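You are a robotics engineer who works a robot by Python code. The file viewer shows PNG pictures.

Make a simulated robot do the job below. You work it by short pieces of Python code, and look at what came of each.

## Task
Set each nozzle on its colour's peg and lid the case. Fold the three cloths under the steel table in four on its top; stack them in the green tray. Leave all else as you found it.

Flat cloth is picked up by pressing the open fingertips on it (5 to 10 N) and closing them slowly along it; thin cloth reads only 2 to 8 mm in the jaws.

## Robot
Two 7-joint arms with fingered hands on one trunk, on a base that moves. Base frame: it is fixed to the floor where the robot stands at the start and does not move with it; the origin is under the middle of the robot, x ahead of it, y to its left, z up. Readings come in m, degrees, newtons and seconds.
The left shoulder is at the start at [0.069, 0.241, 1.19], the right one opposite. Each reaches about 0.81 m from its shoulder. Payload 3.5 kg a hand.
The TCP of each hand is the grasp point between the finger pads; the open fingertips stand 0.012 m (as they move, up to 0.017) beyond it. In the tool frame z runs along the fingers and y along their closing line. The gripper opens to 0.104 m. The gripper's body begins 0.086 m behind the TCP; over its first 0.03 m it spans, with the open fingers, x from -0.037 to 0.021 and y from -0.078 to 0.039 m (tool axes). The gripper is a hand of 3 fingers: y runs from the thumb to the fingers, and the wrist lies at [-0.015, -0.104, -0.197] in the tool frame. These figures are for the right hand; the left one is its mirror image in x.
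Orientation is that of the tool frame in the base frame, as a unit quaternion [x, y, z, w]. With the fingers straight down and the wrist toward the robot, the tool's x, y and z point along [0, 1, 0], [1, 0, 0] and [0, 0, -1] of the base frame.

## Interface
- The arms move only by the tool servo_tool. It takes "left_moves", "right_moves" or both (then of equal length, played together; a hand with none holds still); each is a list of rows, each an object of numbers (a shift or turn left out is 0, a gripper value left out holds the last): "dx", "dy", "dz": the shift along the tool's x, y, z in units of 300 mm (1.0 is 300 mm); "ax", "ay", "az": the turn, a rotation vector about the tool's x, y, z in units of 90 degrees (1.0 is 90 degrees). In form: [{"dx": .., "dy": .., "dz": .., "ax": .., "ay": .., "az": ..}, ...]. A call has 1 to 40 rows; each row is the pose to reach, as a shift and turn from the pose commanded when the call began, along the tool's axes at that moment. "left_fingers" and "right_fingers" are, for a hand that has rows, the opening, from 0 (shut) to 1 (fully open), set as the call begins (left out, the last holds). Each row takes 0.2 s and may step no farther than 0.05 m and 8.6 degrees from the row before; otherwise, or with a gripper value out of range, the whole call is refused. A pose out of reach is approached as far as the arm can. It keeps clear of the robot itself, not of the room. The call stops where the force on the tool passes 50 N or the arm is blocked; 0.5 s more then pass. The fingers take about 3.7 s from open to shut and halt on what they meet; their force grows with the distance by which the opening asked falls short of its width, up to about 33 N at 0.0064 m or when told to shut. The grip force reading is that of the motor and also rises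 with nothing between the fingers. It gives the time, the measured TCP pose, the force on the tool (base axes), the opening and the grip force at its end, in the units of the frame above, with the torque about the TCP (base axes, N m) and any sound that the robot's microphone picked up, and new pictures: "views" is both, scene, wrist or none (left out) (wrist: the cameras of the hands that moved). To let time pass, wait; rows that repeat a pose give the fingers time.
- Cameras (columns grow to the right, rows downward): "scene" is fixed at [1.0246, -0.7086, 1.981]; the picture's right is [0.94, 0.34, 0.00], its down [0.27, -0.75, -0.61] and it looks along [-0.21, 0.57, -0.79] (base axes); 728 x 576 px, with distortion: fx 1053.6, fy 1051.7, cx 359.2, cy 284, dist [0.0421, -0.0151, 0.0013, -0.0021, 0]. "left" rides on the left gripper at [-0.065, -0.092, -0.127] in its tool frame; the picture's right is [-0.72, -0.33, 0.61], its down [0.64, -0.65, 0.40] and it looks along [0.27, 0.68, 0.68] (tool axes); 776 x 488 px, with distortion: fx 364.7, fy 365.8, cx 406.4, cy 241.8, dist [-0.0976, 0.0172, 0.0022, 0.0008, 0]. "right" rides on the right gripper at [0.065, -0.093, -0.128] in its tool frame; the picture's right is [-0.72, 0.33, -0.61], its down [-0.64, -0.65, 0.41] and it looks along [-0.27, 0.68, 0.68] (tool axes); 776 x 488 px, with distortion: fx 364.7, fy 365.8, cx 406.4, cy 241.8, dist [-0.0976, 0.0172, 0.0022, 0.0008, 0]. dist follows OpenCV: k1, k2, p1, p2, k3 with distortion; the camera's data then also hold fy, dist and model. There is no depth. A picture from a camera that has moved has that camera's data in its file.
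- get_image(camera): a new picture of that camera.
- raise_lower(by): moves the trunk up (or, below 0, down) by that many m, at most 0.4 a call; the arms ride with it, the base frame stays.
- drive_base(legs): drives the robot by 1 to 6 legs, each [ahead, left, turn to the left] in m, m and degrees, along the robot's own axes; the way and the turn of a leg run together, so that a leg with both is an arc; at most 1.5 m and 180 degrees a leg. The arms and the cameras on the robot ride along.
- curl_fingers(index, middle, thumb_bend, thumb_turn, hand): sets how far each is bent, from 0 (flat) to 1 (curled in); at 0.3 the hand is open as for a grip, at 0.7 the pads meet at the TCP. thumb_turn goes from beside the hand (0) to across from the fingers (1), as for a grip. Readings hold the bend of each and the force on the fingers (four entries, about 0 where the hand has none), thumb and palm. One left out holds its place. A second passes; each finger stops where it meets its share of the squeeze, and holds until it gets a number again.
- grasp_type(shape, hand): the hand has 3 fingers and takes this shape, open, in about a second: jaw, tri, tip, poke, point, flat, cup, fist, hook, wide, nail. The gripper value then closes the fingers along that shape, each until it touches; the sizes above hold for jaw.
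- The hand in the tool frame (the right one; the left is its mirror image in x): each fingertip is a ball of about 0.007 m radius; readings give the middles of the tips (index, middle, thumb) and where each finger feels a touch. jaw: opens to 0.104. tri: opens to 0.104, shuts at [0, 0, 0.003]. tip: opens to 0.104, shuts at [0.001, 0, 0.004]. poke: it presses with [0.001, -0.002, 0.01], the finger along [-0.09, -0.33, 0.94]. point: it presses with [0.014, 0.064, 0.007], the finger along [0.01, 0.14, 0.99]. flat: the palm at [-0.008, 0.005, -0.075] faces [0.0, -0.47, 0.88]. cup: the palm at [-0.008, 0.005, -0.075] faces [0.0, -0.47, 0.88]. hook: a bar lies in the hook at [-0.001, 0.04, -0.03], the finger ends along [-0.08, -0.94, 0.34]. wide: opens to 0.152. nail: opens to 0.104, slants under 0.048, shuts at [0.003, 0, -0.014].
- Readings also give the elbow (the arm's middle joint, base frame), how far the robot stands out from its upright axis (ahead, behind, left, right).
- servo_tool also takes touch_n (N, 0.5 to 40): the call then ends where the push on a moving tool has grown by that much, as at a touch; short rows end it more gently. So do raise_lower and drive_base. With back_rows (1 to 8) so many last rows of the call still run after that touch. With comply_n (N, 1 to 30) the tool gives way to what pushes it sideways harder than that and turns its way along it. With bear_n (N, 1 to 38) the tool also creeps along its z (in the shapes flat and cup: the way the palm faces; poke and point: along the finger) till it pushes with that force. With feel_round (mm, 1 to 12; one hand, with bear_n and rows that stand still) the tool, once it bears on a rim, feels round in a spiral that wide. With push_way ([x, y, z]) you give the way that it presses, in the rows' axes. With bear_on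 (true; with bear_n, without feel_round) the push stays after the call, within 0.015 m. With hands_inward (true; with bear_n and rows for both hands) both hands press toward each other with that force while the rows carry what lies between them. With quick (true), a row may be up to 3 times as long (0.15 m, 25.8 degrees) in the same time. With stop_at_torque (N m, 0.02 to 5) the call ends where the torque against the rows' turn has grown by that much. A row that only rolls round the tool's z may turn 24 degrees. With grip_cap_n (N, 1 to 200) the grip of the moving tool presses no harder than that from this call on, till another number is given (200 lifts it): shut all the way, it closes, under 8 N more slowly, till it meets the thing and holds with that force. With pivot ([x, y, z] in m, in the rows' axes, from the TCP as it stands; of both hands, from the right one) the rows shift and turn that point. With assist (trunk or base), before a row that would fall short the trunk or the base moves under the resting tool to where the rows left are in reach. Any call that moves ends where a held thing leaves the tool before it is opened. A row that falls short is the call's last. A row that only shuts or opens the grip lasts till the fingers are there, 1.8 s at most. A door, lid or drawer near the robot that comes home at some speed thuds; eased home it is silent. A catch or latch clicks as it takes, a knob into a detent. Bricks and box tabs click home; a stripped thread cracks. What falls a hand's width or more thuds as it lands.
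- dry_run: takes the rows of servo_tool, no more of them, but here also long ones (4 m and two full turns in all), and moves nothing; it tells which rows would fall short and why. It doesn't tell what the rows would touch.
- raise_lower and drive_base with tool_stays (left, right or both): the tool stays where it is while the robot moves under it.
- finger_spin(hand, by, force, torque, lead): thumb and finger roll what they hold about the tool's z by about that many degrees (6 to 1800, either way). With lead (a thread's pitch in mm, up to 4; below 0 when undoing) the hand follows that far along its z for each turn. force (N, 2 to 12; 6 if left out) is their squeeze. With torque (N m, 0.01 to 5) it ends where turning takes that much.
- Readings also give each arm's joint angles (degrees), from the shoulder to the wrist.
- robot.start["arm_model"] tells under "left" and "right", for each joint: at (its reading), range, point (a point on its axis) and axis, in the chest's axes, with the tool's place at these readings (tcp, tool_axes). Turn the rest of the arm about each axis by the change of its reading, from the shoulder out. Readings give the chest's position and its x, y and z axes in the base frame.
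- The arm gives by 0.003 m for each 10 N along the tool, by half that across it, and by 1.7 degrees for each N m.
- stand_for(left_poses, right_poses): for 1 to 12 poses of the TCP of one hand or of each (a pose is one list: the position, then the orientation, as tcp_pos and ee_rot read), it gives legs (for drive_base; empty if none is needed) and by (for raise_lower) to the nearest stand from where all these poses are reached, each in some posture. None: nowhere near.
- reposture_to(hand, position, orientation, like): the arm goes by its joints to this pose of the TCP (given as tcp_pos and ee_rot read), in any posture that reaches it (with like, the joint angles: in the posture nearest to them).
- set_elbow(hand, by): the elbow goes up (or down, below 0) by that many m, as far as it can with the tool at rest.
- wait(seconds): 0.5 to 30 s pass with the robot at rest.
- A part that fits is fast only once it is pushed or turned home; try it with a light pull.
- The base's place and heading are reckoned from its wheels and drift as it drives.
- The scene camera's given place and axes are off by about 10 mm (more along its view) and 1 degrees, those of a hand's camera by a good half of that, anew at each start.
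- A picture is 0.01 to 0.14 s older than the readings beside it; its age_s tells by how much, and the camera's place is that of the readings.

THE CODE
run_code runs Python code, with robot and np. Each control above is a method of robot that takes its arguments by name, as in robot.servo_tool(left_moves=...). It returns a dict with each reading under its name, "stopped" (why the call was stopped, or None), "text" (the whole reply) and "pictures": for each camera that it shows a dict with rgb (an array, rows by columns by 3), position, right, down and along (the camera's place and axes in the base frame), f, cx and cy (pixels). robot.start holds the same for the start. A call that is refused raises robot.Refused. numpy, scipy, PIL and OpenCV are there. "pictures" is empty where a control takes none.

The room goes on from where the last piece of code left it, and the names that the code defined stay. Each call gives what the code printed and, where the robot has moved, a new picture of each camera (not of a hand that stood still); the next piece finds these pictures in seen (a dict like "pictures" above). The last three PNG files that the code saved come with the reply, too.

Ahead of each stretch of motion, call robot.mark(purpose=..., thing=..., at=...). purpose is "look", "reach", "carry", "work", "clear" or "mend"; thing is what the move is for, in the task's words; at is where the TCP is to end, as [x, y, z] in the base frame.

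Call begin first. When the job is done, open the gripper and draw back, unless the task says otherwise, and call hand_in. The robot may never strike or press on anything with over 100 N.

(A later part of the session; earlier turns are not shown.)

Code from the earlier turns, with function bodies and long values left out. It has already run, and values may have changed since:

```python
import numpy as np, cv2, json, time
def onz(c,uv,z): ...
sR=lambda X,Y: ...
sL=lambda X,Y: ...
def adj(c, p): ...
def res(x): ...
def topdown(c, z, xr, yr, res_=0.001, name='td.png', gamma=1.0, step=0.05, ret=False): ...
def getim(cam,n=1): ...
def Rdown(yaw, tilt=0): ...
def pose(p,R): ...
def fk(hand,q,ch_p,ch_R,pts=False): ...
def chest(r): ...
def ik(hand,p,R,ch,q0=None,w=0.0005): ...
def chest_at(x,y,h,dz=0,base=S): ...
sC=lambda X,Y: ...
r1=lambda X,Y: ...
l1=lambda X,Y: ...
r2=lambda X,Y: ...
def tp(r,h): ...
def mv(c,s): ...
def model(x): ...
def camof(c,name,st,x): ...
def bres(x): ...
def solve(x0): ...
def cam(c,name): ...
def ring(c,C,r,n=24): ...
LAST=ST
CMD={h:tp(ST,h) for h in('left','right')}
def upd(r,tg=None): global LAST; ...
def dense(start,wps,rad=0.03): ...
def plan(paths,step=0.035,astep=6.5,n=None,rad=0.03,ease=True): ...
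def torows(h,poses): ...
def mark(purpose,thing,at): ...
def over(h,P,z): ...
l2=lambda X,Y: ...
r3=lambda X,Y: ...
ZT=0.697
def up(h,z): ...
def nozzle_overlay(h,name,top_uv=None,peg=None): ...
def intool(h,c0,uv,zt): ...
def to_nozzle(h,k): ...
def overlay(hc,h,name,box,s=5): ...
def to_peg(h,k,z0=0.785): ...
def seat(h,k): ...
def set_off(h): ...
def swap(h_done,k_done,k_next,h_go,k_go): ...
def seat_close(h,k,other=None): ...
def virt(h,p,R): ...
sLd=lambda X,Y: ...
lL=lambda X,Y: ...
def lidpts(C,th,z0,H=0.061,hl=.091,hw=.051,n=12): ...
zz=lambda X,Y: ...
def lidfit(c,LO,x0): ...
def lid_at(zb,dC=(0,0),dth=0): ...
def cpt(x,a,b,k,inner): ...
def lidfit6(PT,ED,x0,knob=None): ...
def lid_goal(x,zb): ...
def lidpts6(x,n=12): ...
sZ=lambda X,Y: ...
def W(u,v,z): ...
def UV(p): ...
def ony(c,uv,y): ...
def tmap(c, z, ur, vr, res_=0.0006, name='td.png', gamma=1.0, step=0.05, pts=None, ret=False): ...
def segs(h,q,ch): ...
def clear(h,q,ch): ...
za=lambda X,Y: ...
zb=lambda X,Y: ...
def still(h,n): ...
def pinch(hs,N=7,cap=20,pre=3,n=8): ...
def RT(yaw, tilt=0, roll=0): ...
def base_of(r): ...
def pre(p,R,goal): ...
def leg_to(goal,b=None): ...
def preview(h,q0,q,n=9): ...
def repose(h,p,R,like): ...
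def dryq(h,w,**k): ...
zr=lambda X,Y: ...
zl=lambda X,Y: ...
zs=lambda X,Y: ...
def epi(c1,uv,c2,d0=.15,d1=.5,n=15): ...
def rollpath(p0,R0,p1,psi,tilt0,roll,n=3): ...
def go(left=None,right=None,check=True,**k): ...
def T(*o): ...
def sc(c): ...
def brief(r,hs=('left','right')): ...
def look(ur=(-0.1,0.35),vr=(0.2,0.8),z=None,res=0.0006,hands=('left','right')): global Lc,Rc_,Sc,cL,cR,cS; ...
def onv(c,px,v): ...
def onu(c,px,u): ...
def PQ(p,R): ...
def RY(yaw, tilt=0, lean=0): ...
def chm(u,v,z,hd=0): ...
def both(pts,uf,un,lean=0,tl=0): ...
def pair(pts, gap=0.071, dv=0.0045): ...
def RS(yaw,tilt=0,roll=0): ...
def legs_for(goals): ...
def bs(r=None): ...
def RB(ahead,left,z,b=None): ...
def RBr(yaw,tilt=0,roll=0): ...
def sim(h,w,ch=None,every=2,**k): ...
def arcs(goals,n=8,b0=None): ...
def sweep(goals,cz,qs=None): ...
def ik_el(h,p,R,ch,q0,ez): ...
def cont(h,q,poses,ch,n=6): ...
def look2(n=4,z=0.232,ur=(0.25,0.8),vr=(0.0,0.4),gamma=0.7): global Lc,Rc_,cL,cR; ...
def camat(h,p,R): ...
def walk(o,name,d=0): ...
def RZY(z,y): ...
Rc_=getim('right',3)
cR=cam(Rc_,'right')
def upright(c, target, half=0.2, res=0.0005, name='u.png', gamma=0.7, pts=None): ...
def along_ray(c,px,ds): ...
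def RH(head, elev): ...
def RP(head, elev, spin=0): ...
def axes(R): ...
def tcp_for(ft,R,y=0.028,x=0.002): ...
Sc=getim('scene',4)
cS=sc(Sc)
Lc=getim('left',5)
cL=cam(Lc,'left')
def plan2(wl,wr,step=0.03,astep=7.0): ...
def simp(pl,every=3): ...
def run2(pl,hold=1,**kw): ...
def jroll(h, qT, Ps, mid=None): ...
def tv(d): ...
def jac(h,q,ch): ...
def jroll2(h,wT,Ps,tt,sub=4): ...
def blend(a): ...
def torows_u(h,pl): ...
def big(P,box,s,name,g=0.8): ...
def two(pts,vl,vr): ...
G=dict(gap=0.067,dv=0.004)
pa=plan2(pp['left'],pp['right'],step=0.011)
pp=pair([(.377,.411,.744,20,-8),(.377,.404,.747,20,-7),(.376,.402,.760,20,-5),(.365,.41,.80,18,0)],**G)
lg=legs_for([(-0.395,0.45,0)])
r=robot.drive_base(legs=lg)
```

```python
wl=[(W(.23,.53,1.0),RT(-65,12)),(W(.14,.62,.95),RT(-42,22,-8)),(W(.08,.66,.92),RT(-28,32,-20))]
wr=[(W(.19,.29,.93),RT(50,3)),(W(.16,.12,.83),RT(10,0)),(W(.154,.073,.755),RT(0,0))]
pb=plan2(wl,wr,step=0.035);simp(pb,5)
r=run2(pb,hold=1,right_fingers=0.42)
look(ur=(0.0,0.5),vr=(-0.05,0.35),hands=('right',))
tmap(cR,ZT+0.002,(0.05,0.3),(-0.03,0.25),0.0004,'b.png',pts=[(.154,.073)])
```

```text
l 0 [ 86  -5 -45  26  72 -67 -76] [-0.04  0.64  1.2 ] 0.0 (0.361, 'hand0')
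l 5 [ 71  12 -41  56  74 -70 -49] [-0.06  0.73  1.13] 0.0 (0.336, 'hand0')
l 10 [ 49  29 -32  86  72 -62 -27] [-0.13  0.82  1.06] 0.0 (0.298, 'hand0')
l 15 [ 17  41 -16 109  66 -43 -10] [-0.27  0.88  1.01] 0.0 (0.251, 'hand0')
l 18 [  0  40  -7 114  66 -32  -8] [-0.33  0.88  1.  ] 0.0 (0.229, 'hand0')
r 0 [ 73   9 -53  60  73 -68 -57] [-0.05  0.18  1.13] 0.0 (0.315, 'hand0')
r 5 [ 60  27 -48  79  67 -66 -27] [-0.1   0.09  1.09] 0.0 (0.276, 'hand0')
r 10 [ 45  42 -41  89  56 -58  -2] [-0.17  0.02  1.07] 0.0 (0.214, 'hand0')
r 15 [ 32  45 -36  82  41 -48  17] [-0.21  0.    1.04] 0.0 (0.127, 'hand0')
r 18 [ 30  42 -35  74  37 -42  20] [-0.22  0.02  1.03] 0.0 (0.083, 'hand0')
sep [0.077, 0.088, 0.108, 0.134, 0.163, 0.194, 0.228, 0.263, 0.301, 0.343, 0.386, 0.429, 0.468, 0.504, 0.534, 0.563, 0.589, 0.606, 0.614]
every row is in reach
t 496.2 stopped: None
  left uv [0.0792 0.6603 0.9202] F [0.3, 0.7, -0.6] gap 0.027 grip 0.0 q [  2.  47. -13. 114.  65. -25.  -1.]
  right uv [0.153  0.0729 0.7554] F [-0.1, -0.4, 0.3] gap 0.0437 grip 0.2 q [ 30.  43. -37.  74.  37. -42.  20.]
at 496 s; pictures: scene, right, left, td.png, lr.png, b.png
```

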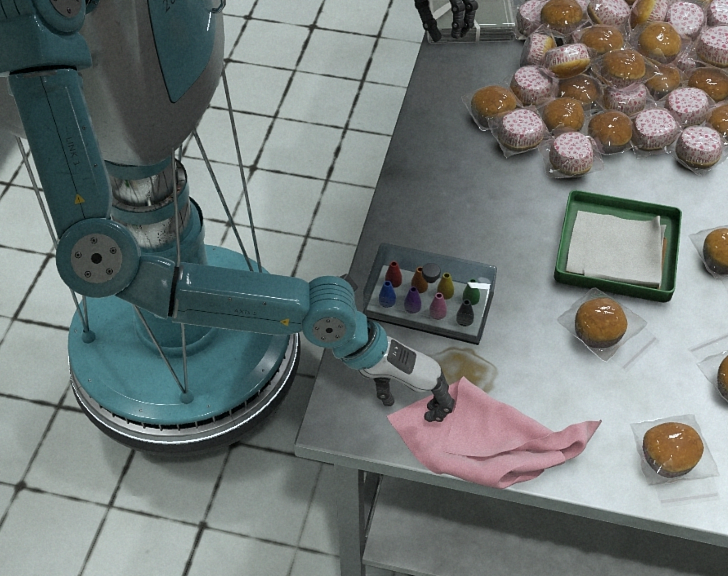

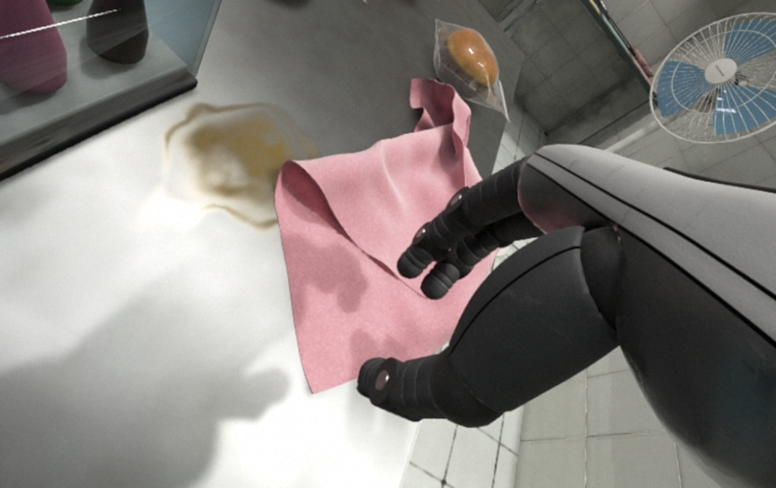

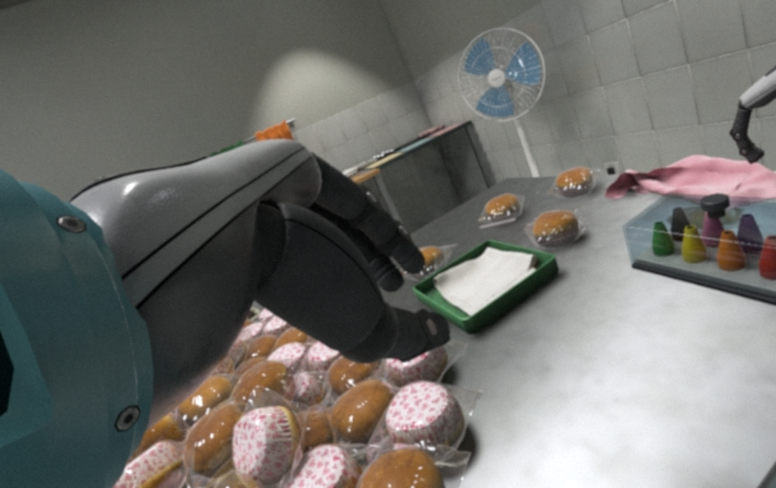

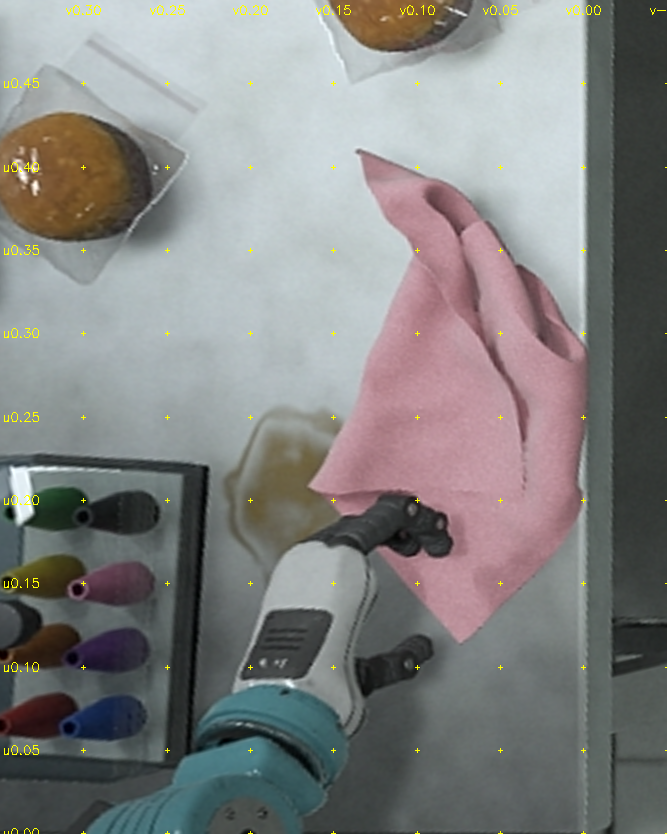

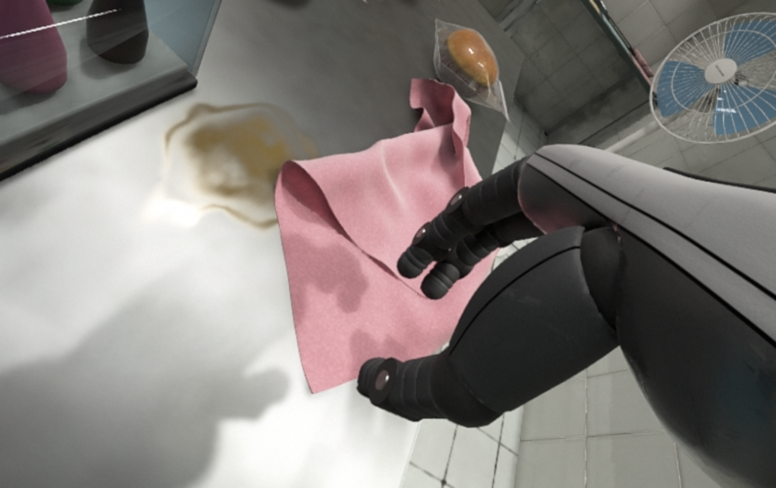

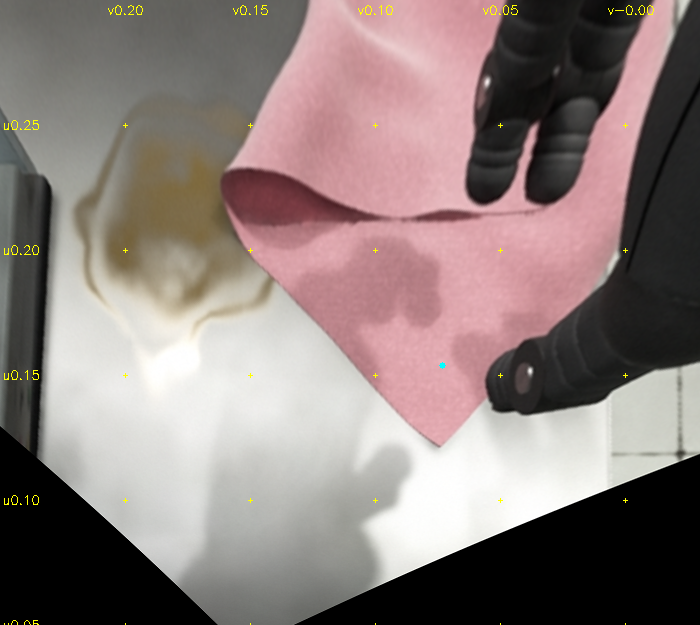

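```python
mark('work','pink cloth: pinch its corner',W(.158,.074,.712))
go(right=[W(.158,.0745,.722)],step=0.012,ease=False,quiet=True)
go(right=[W(.158,.0745,.706)],touch_n=4,step=0.008,ease=False)
r=pinch(('right',),n=10)
go(right=[W(.16,.075,.745)],step=0.01)
look(ur=(0.0,0.5),vr=(-0.05,0.35),hands=('right',))
```

```text
t 498.5 stopped: stopped in row 2 (right hand): the force on the tool changed by as much as was asked; the commanded pose now lies on the row's line, as far along as the tool got
  right uv [0.1583 0.0746 0.7122] F [-0.3, -0.5, 0.6] gap 0.0441 grip 0.0 q [ 32.  37. -38.  61.  38. -34.  15.]
t 499.6 stopped: None
  right uv [0.1594 0.0747 0.7124] F [-0.6, -0.9, 8.3] gap 0.0426 grip 0.1 q [ 32.  37. -38.  61.  38. -34.  15.]
t 503.8 stopped: None
  right uv [0.1595 0.0742 0.7129] F [-0.3, -0.8, 6.7] gap 0.0 grip 19.9 q [ 32.  37. -38.  61.  38. -34.  15.]
[[0.0056, 0.0035, 0.0034], [-0.0105, -0.0017, 0.0026], [0.0, -0.0099, 0.0041]]
t 505.1 stopped: None
  right uv [0.1584 0.0753 0.7403] F [-0.2, -0.2, -0.7] gap 0.0 grip 19.6 q [ 31.  40. -37.  69.  37. -40.  18.]
at 505 s; pictures: scene, right, td.png, lr.png
```

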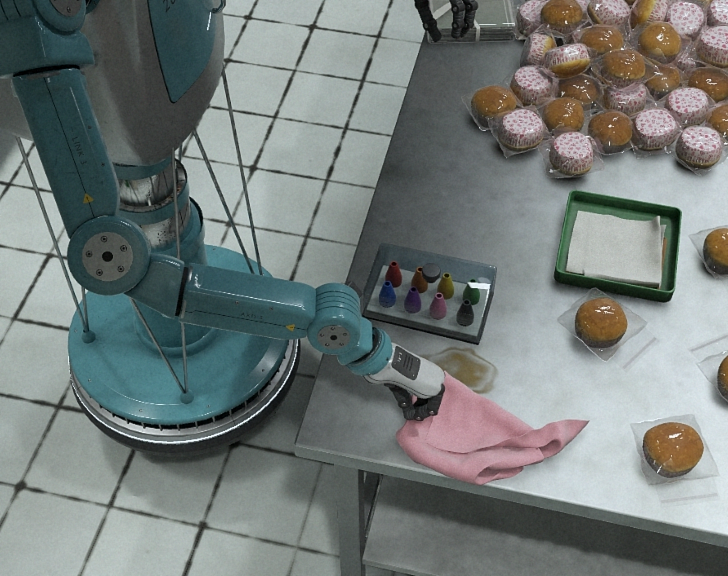

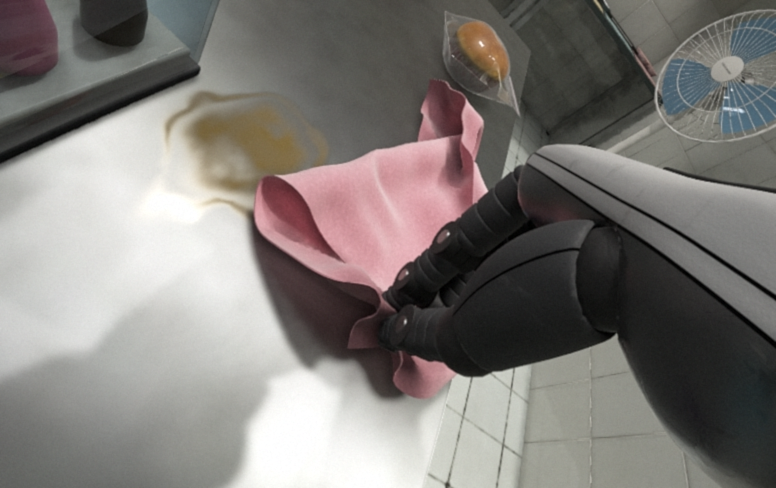

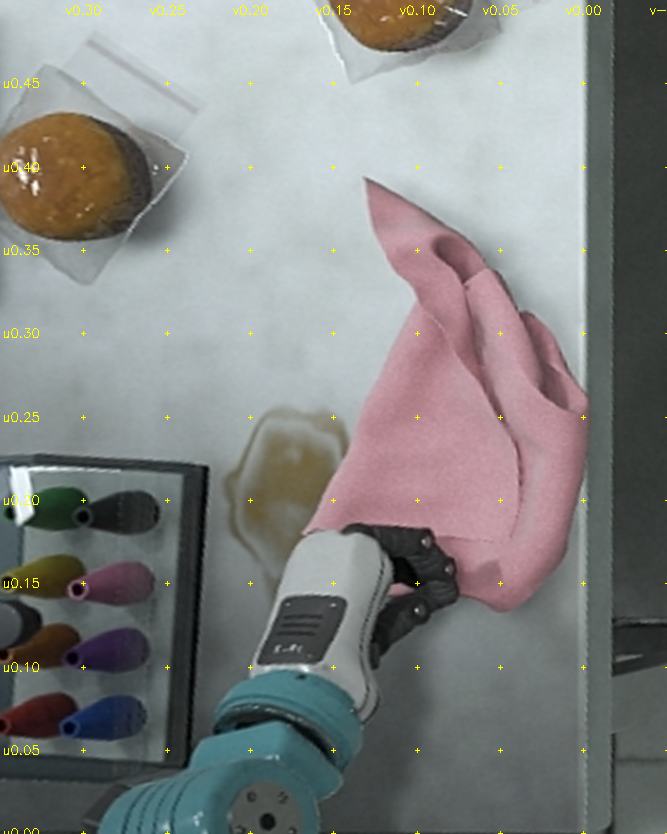

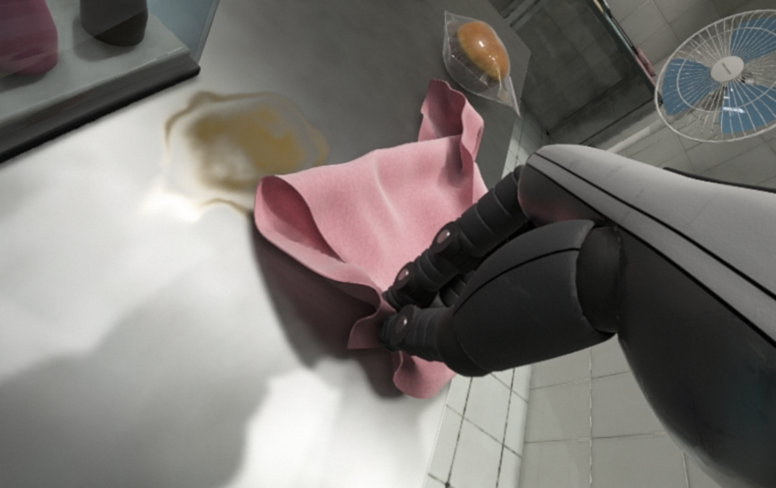

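```python
wr=[(W(.18,.085,.88),RT(2,10)),(W(.19,.10,1.06),RT(5,30)),(W(.16,.2,1.145),RT(8,44)),(W(.12,.37,1.13),RT(8,45))]
wl=[(W(.075,.657,.915),RT(-27,35,-26)),(W(.068,.65,.905),RT(-25,40,-38)),(W(.06,.642,.895),RT(-23,45,-50)),(W(.05,.63,.88),RT(-20,50,-65))]
pc=plan2(wl,wr,step=0.026);simp(pc,5)
mark('carry','pink cloth: hang it by its corner',W(.12,.37,1.13))
r=run2(pc,hold=3)
look()
upright(cL,W(.12,.37,.95),half=0.22,name='a.png')
big(Sc,(340,0,560,280),4,'c.png')
```

```text
l 0 [  2  47 -13 114  65 -25  -1] [-0.33  0.9   1.02] 0.0 (0.228, 'hand0')
l 5 [ -1  47 -14 113  72 -19  -4] [-0.33  0.9   1.02] 0.0 (0.221, 'hand0')
l 10 [ -3  46 -15 111  84 -13 -12] [-0.34  0.9   1.02] 0.0 (0.209, 'hand0')
l 15 [ -7  37  -9 109  99 -15 -26] [-0.37  0.86  0.99] 0.0 (0.196, 'hand0')
l 20 [-11  25  -3 106 108 -19 -35] [-0.39  0.81  0.97] 0.0 (0.178, 'hand0')
l 25 [-13  16   0 104 114 -22 -39] [-0.41  0.77  0.95] 0.0 (0.16, 'hand0')
l 28 [-14  12   1 103 116 -22 -41] [-0.41  0.75  0.95] 0.0 (0.153, 'hand0')
r 0 [ 31  41 -36  71  36 -40  19] [-0.21  0.02  1.03] 0.0 (0.079, 'hand0')
r 5 [ 31  49 -31  91  35 -48  26] [-0.22 -0.01  1.06] 0.0 (0.19, 'hand0')
r 10 [ 30  56 -24 106  35 -50  31] [-0.24 -0.04  1.09] 0.0 (0.304, 'hand0')
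r 15 [ 32  59 -17 116  33 -50  35] [-0.24 -0.05  1.1 ] 0.0 (0.398, 'hand0')
r 20 [ 35  47 -20 132  15 -62  43] [-0.21 -0.01  1.06] 0.0 (0.36, 'elbow0')
r 25 [ 41  29 -36 137  -4 -79  43] [-0.16  0.08  1.03] 0.0 (0.303, 'elbow0')
r 28 [ 42  20 -44 135 -14 -83  44] [-0.15  0.12  1.01] 0.0 (0.287, 'elbow0')
sep [0.613, 0.606, 0.6, 0.594, 0.589, 0.585, 0.582, 0.579, 0.578, 0.578, 0.579, 0.58, 0.582, 0.584, 0.584, 0.579, 0.569, 0.556, 0.541, 0.525, 0.507, 0.489, 0.471, 0.452, 0.432, 0.412, 0.39, 0.375, 0.367]
every row is in reach
t 511.6 stopped: None
  left uv [0.049  0.6305 0.8805] F [-0.7, 0.8, 0.7] gap 0.027 grip 0.1 q [-14.  12.   1. 103. 117. -22. -41.]
  right uv [0.1204 0.3695 1.1311] F [2.1, 0.9, -0.3] gap 0.0 grip 19.9 q [ 42.  20. -45. 135. -14. -83.  44.]
view dir (u,v) [ 0.62 -0.78]
at 515 s; pictures: scene, right, left, lr.png, a.png, c.png
```

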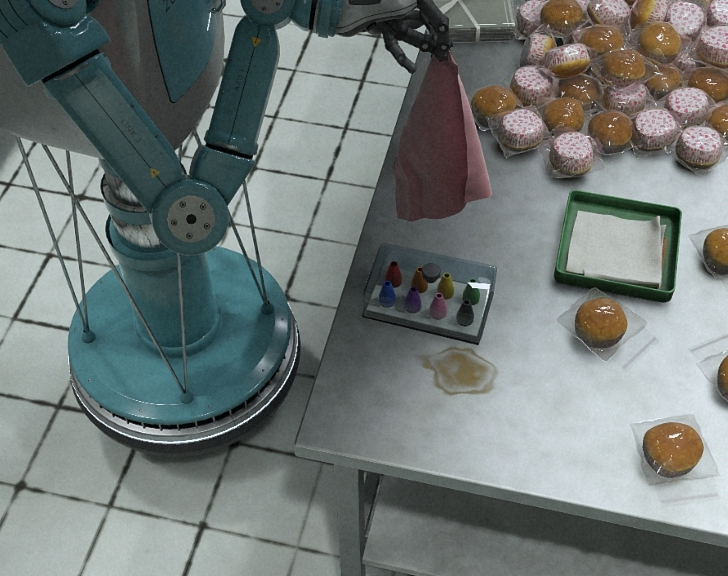

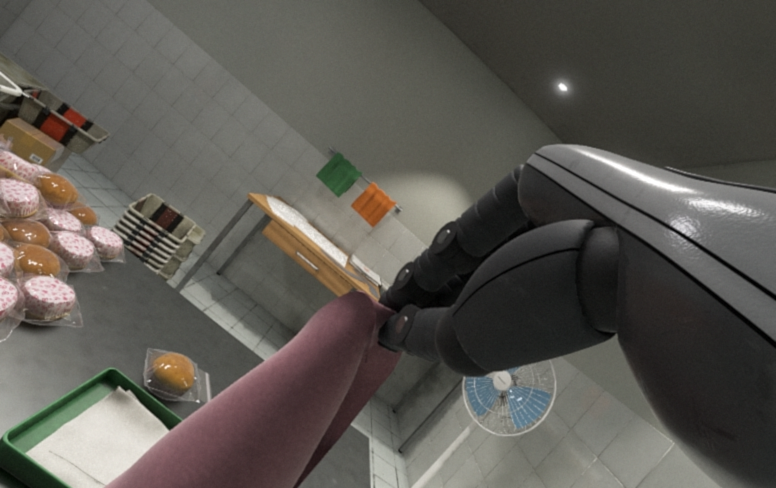

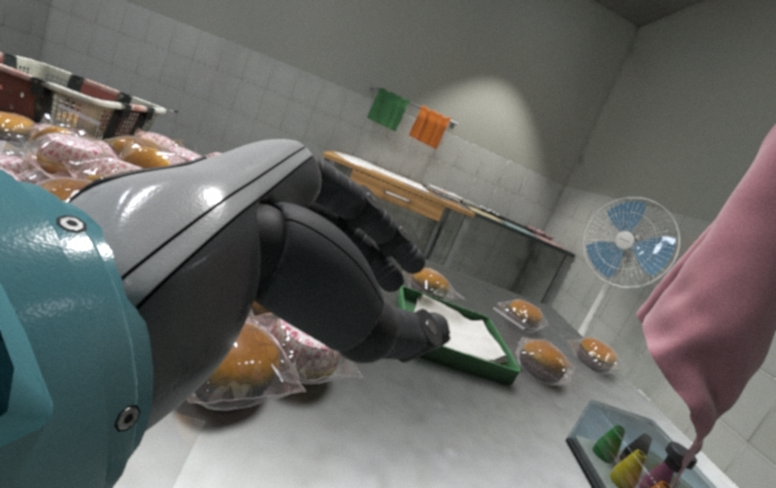

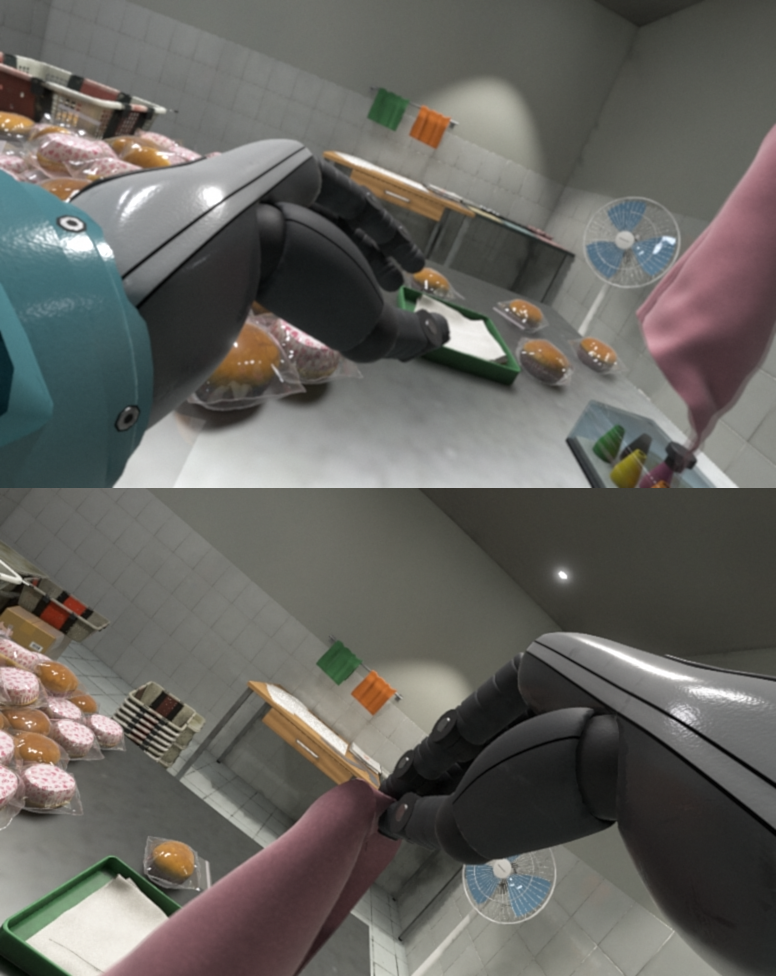

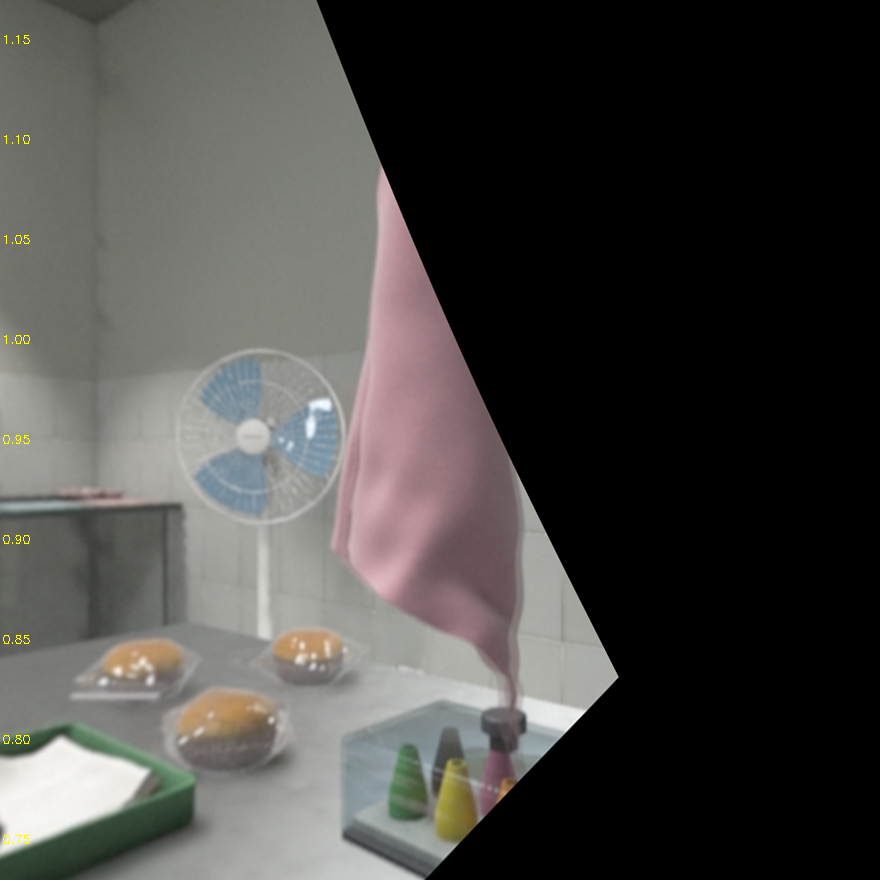

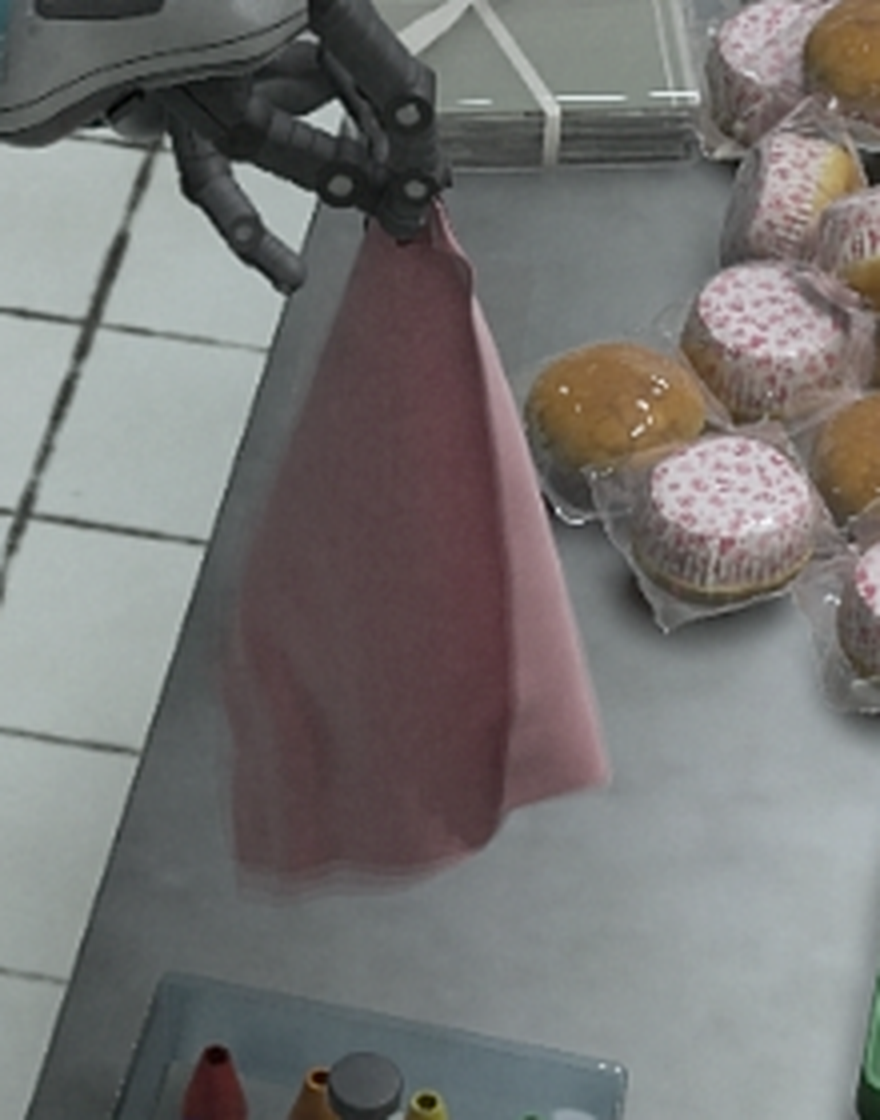

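```python
look()
upright(cL,W(.15,.38,.95),half=0.16,res=0.00035,name='a.png')
big(Sc,(380,30,520,240),5,'c.png')
big(Lc,(600,150,776,460),3.5,'b.png')
print(tv(CMD['left'][1][:,2]),tv(CMD['left'][1][:,1]),UV(np.array(cL['position'])).round(3))
```

```text
view dir (u,v) [ 0.68 -0.74]
[ 0.52 -0.81 -0.27] [0.84 0.43 0.32] [-0.118  0.671  0.939]
at 516 s; pictures: a.png, c.png, b.png
```

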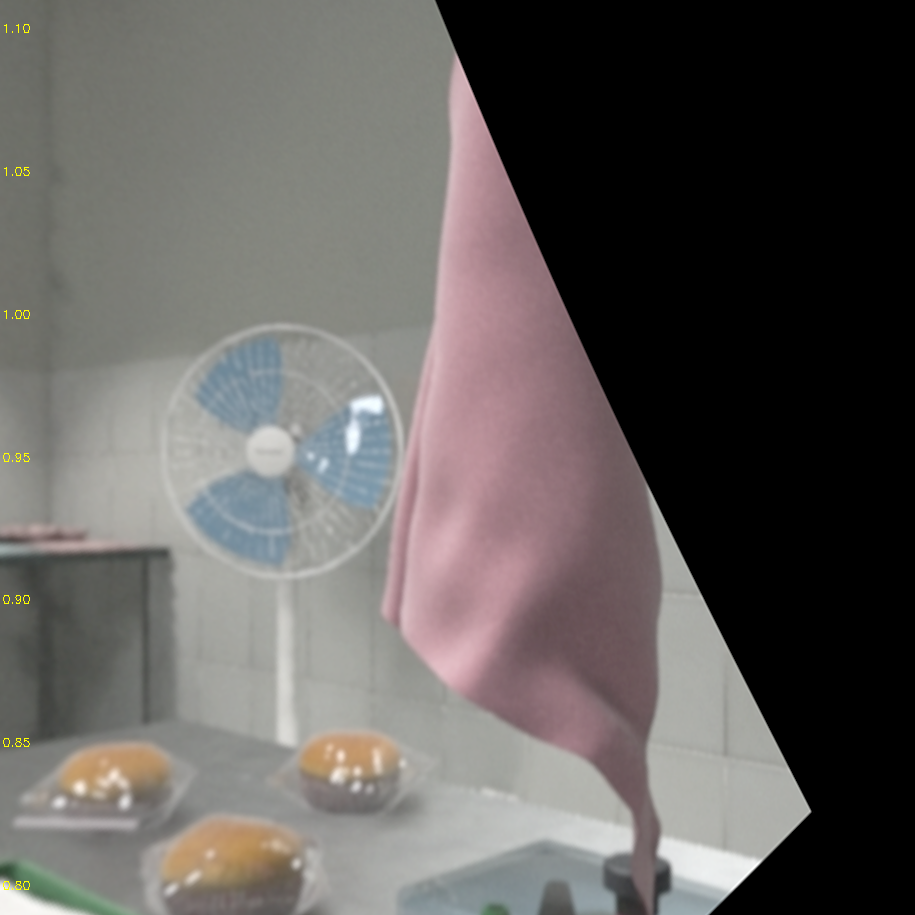

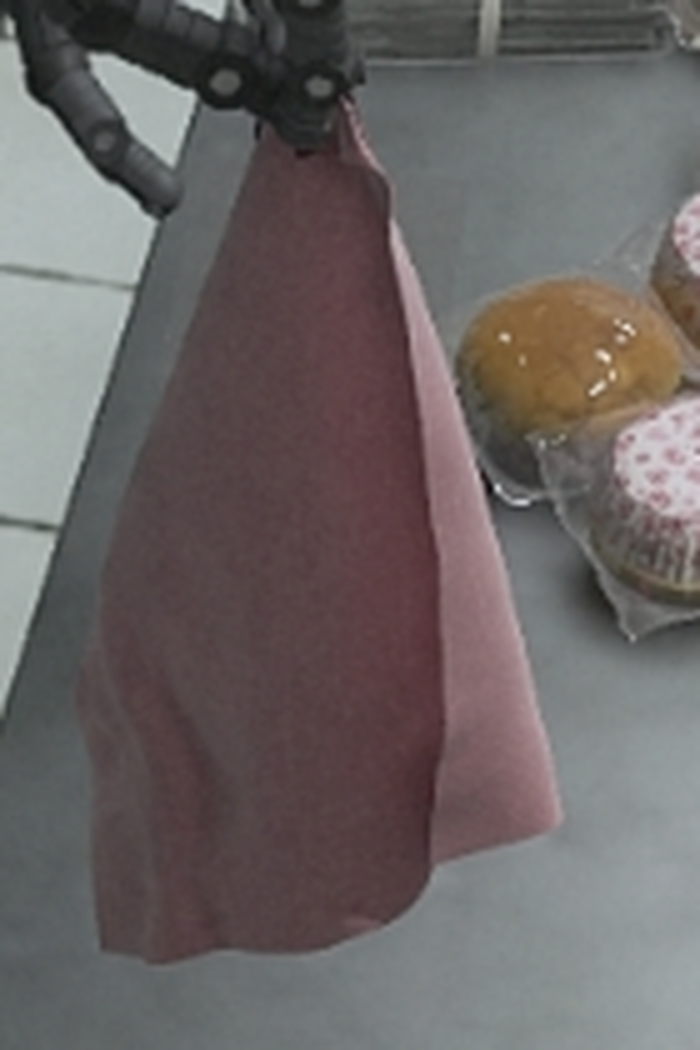

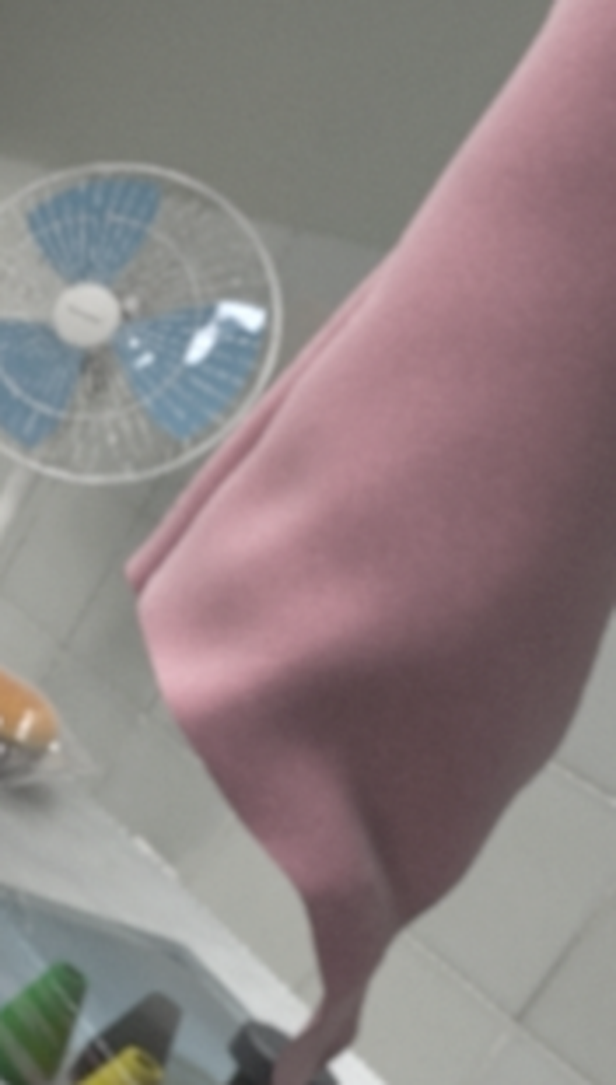

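```python
Bc,e=T((cL,(635.7,314.3)),(cS,(492.4,194.8)));print('B',Bc,e)
def sil(c,box,thr=None):
    a=c['rgb'][box[1]:box[3],box[0]:box[2]].astype(float);m=((a[...,0]-a[...,1])>14)&((a[...,2]-a[...,1])>-3)
    n,lab,st,_=cv2.connectedComponentsWithStats(m.astype(np.uint8));k=1+np.argmax(st[1:,4]);m=(lab==k).astype(np.uint8)
    m=cv2.morphologyEx(m,cv2.MORPH_CLOSE,np.ones((3,3),np.uint8))
    ct=max(cv2.findContours(m,cv2.RETR_EXTERNAL,cv2.CHAIN_APPROX_NONE)[0],key=len)[:,0]+[box[0],box[1]]
    return ct
ctL=sil(cL,(600,100,776,470))
for p in [(492.4,194.8),(486,160),(478,130),(469,100),(460,78),(480,199),(467,203),(466,170),(465,205),(445,219),(411,222.5),(400,220)]:
    out=[]
    E=[(T((cL,tuple(map(float,q))),(cS,p))) for q in ctL[::2]]
    er=np.array([x[1][0] for x in E])
    for i in range(len(er)):
        if er[i]<0.002 and er[i]<=er[i-1] and er[i]<=er[(i+1)%len(er)]: out.append((tuple(int(x) for x in ctL[::2][i]),E[i][0].round(3).tolist()))
    print(p,out)
```

```text
B [0.2069 0.3566 0.8854] [0.003, 0.003]
(492.4, 194.8) [((638, 319), [0.205, 0.356, 0.884]), ((775, 249), [0.212, 0.229, 1.016])]
(486, 160) [((663, 277), [0.189, 0.37, 0.935]), ((661, 279), [0.189, 0.372, 0.933]), ((775, 223), [0.196, 0.268, 1.035])]
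(478, 130) [((702, 232), [0.173, 0.371, 0.988]), ((775, 199), [0.179, 0.306, 1.049])]
(469, 100) [((734, 188), [0.156, 0.381, 1.031]), ((733, 190), [0.156, 0.382, 1.029]), ((775, 171), [0.16, 0.345, 1.063])]
(460, 78) [((755, 158), [0.14, 0.394, 1.054]), ((775, 151), [0.142, 0.377, 1.068]), ((775, 149), [0.142, 0.377, 1.069])]
(480, 199) [((642, 337), [0.188, 0.356, 0.871]), ((775, 265), [0.197, 0.236, 0.998])]
(467, 203) [((651, 357), [0.17, 0.353, 0.86]), ((775, 285), [0.18, 0.245, 0.977])]
(466, 170) [((639, 327), [0.16, 0.394, 0.885]), ((775, 255), [0.171, 0.279, 1.001])]
(465, 205) [((652, 359), [0.168, 0.351, 0.858]), ((653, 361), [0.168, 0.351, 0.857]), ((775, 289), [0.178, 0.244, 0.973])]
(445, 219) [((676, 393), [0.143, 0.332, 0.842]), ((766, 338), [0.152, 0.258, 0.924])]
(411, 222.5) []
(400, 220) []
at 516 s; pictures: none, as the robot has not moved
```

```python
Pc=CMD['right'][0]
def ondist(c,px,P,d):
    o=np.array(c['position']);v=onz(c,px,0.8)-o;v/=np.linalg.norm(v);b=(o-P)@v;D=b*b-((o-P)@(o-P)-d*d)
    return [UV(o+v*(-b+s*np.sqrt(D))).round(3) for s in(1,)] if D>0 else None
for px in ((466.4,205),(468,170),(458,68)): print(px,ondist(cS,px,Pc,0.238),ondist(cS,px,Pc,0.22))
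wr=[(W(.11,.385,1.13),RT(45,42)),(W(.10,.40,1.13),RT(80,40)),(W(.095,.405,1.13),RT(112,38))]
sim('right',wr,every=3)
go(right=wr,dry=True,astep=6);
```

```text
(466.4, 205) [array([0.174, 0.305, 0.908])] [array([0.177, 0.275, 0.94 ])]
(468, 170) [array([0.164, 0.383, 0.896])] [array([0.166, 0.365, 0.915])]
(458, 68) [array([0.119, 0.531, 0.955])] [array([0.121, 0.517, 0.967])]
r 0 [ 42  23 -44 135 -10 -81  44] elbow [-0.15  0.11  1.02] 0.0 (0.291, 'elbow0')
r 3 [ 44  35 -38 134  17 -61  38] elbow [-0.16  0.05  1.05] 0.0 (0.321, 'elbow0')
r 6 [ 51  45 -42 125  49 -40  19] elbow [-0.16  0.01  1.09] 0.0 (0.363, 'elbow0')
r 9 [ 56  43 -42 112  93 -41 -23] elbow [-0.14  0.01  1.1 ] 0.0 (0.367, 'elbow0')
r 12 [ 59  34 -38  94 113 -62 -48] elbow [-0.11  0.05  1.1 ] 0.0 (0.356, 'elbow0')
r 15 [ 68  24 -40  73 122 -84 -63] elbow [-0.07  0.1   1.12] 0.0 (0.37, 'elbow0')
r 17 [ 71  20 -41  65 124 -91 -68] elbow [-0.06  0.12  1.14] 0.0 (0.381, 'elbow0')
dry 19 every row is in reach
right fingertips at the last pose, as now bent (base frame): [[0.713, 0.356, 1.13], [0.731, 0.356, 1.126], [0.722, 0.352, 1.124]]
at 516 s; pictures: scene
```

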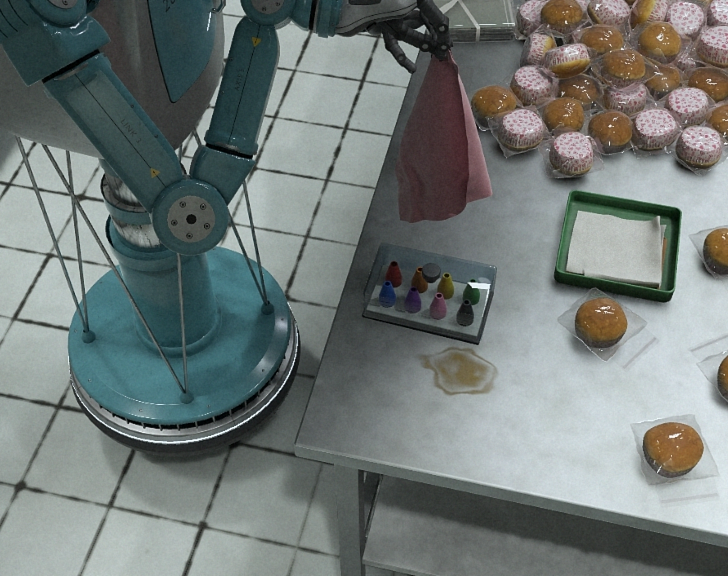

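```python
RL=CMD['left'][1]
wl=[(W(.06,.625,.89),RL),(W(.075,.62,.905),RL),(W(.09,.61,.92),RL)]
pd=plan2(wl,wr,astep=5.5)
mark('reach','pink cloth: its second corner',W(.13,.46,.92))
r=run2(pd,hold=4)
look()
```

```text
t 521.1 stopped: None
  left uv [0.089  0.6101 0.9204] F [-0.8, 1.4, -0.3] gap 0.027 grip 0.0 q [ -6.  25. -13. 107. 111.  -4. -25.]
  right uv [0.095  0.4041 1.1306] F [2.4, -0.7, 1.0] gap 0.0 grip 19.5 q [ 73.  22. -46.  65. 128. -89. -69.]
at 521 s; pictures: scene, right, left, td.png, lr.png
```

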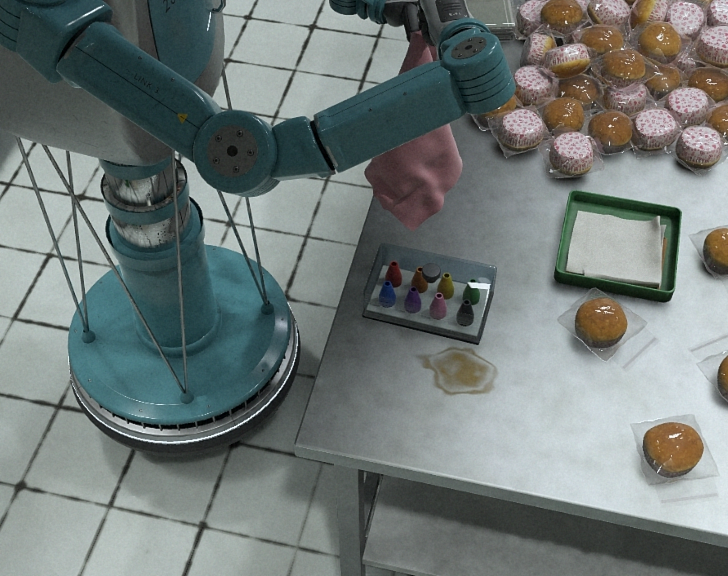

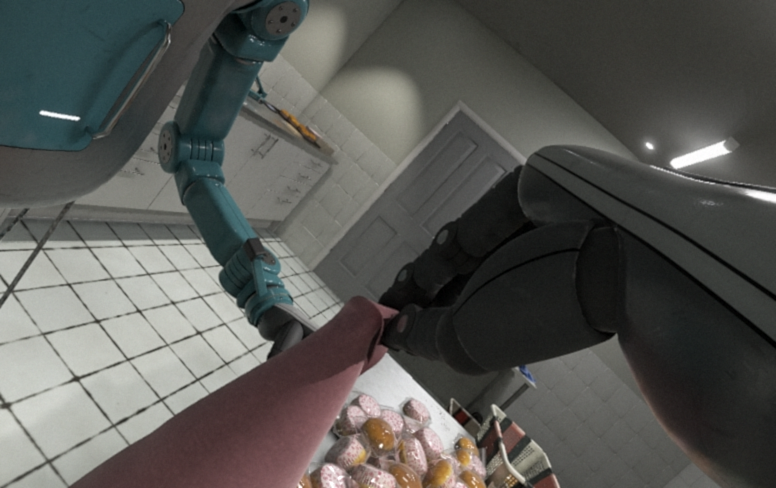

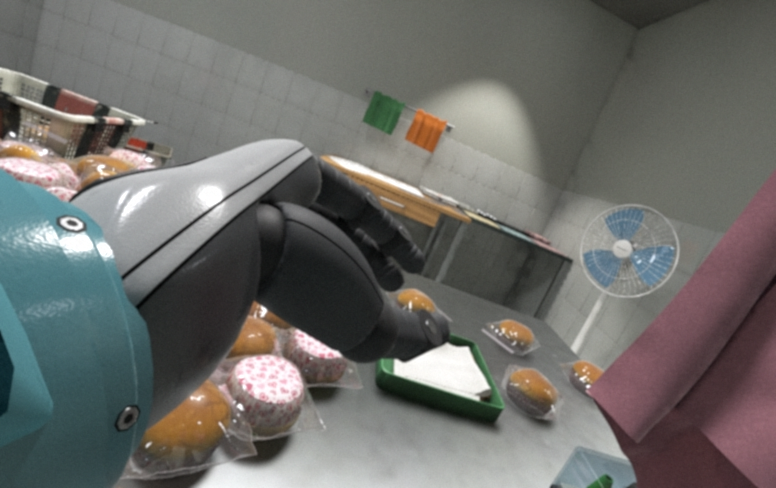

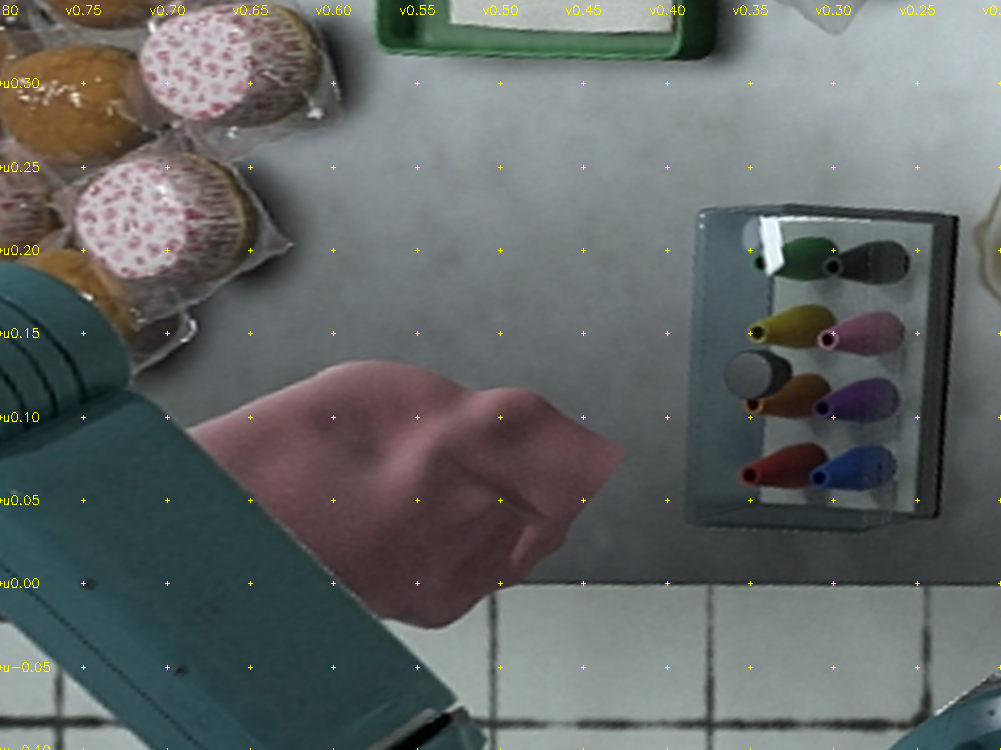

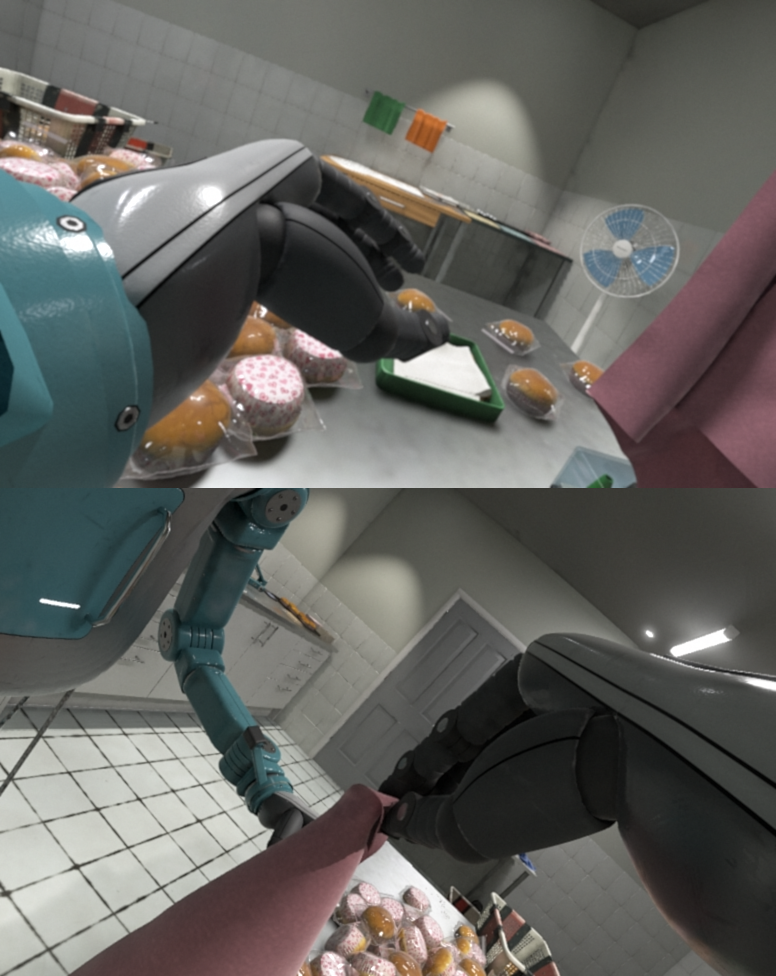

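```python
look()
upright(cL,W(.12,.44,.95),half=0.16,res=0.00035,name='a.png')
big(Sc,(380,0,540,240),4,'c.png')
big(Rc_,(0,150,480,488),2,'b.png')
```

```text
view dir (u,v) [ 0.68 -0.73]
at 521 s; pictures: a.png, c.png, b.png
```

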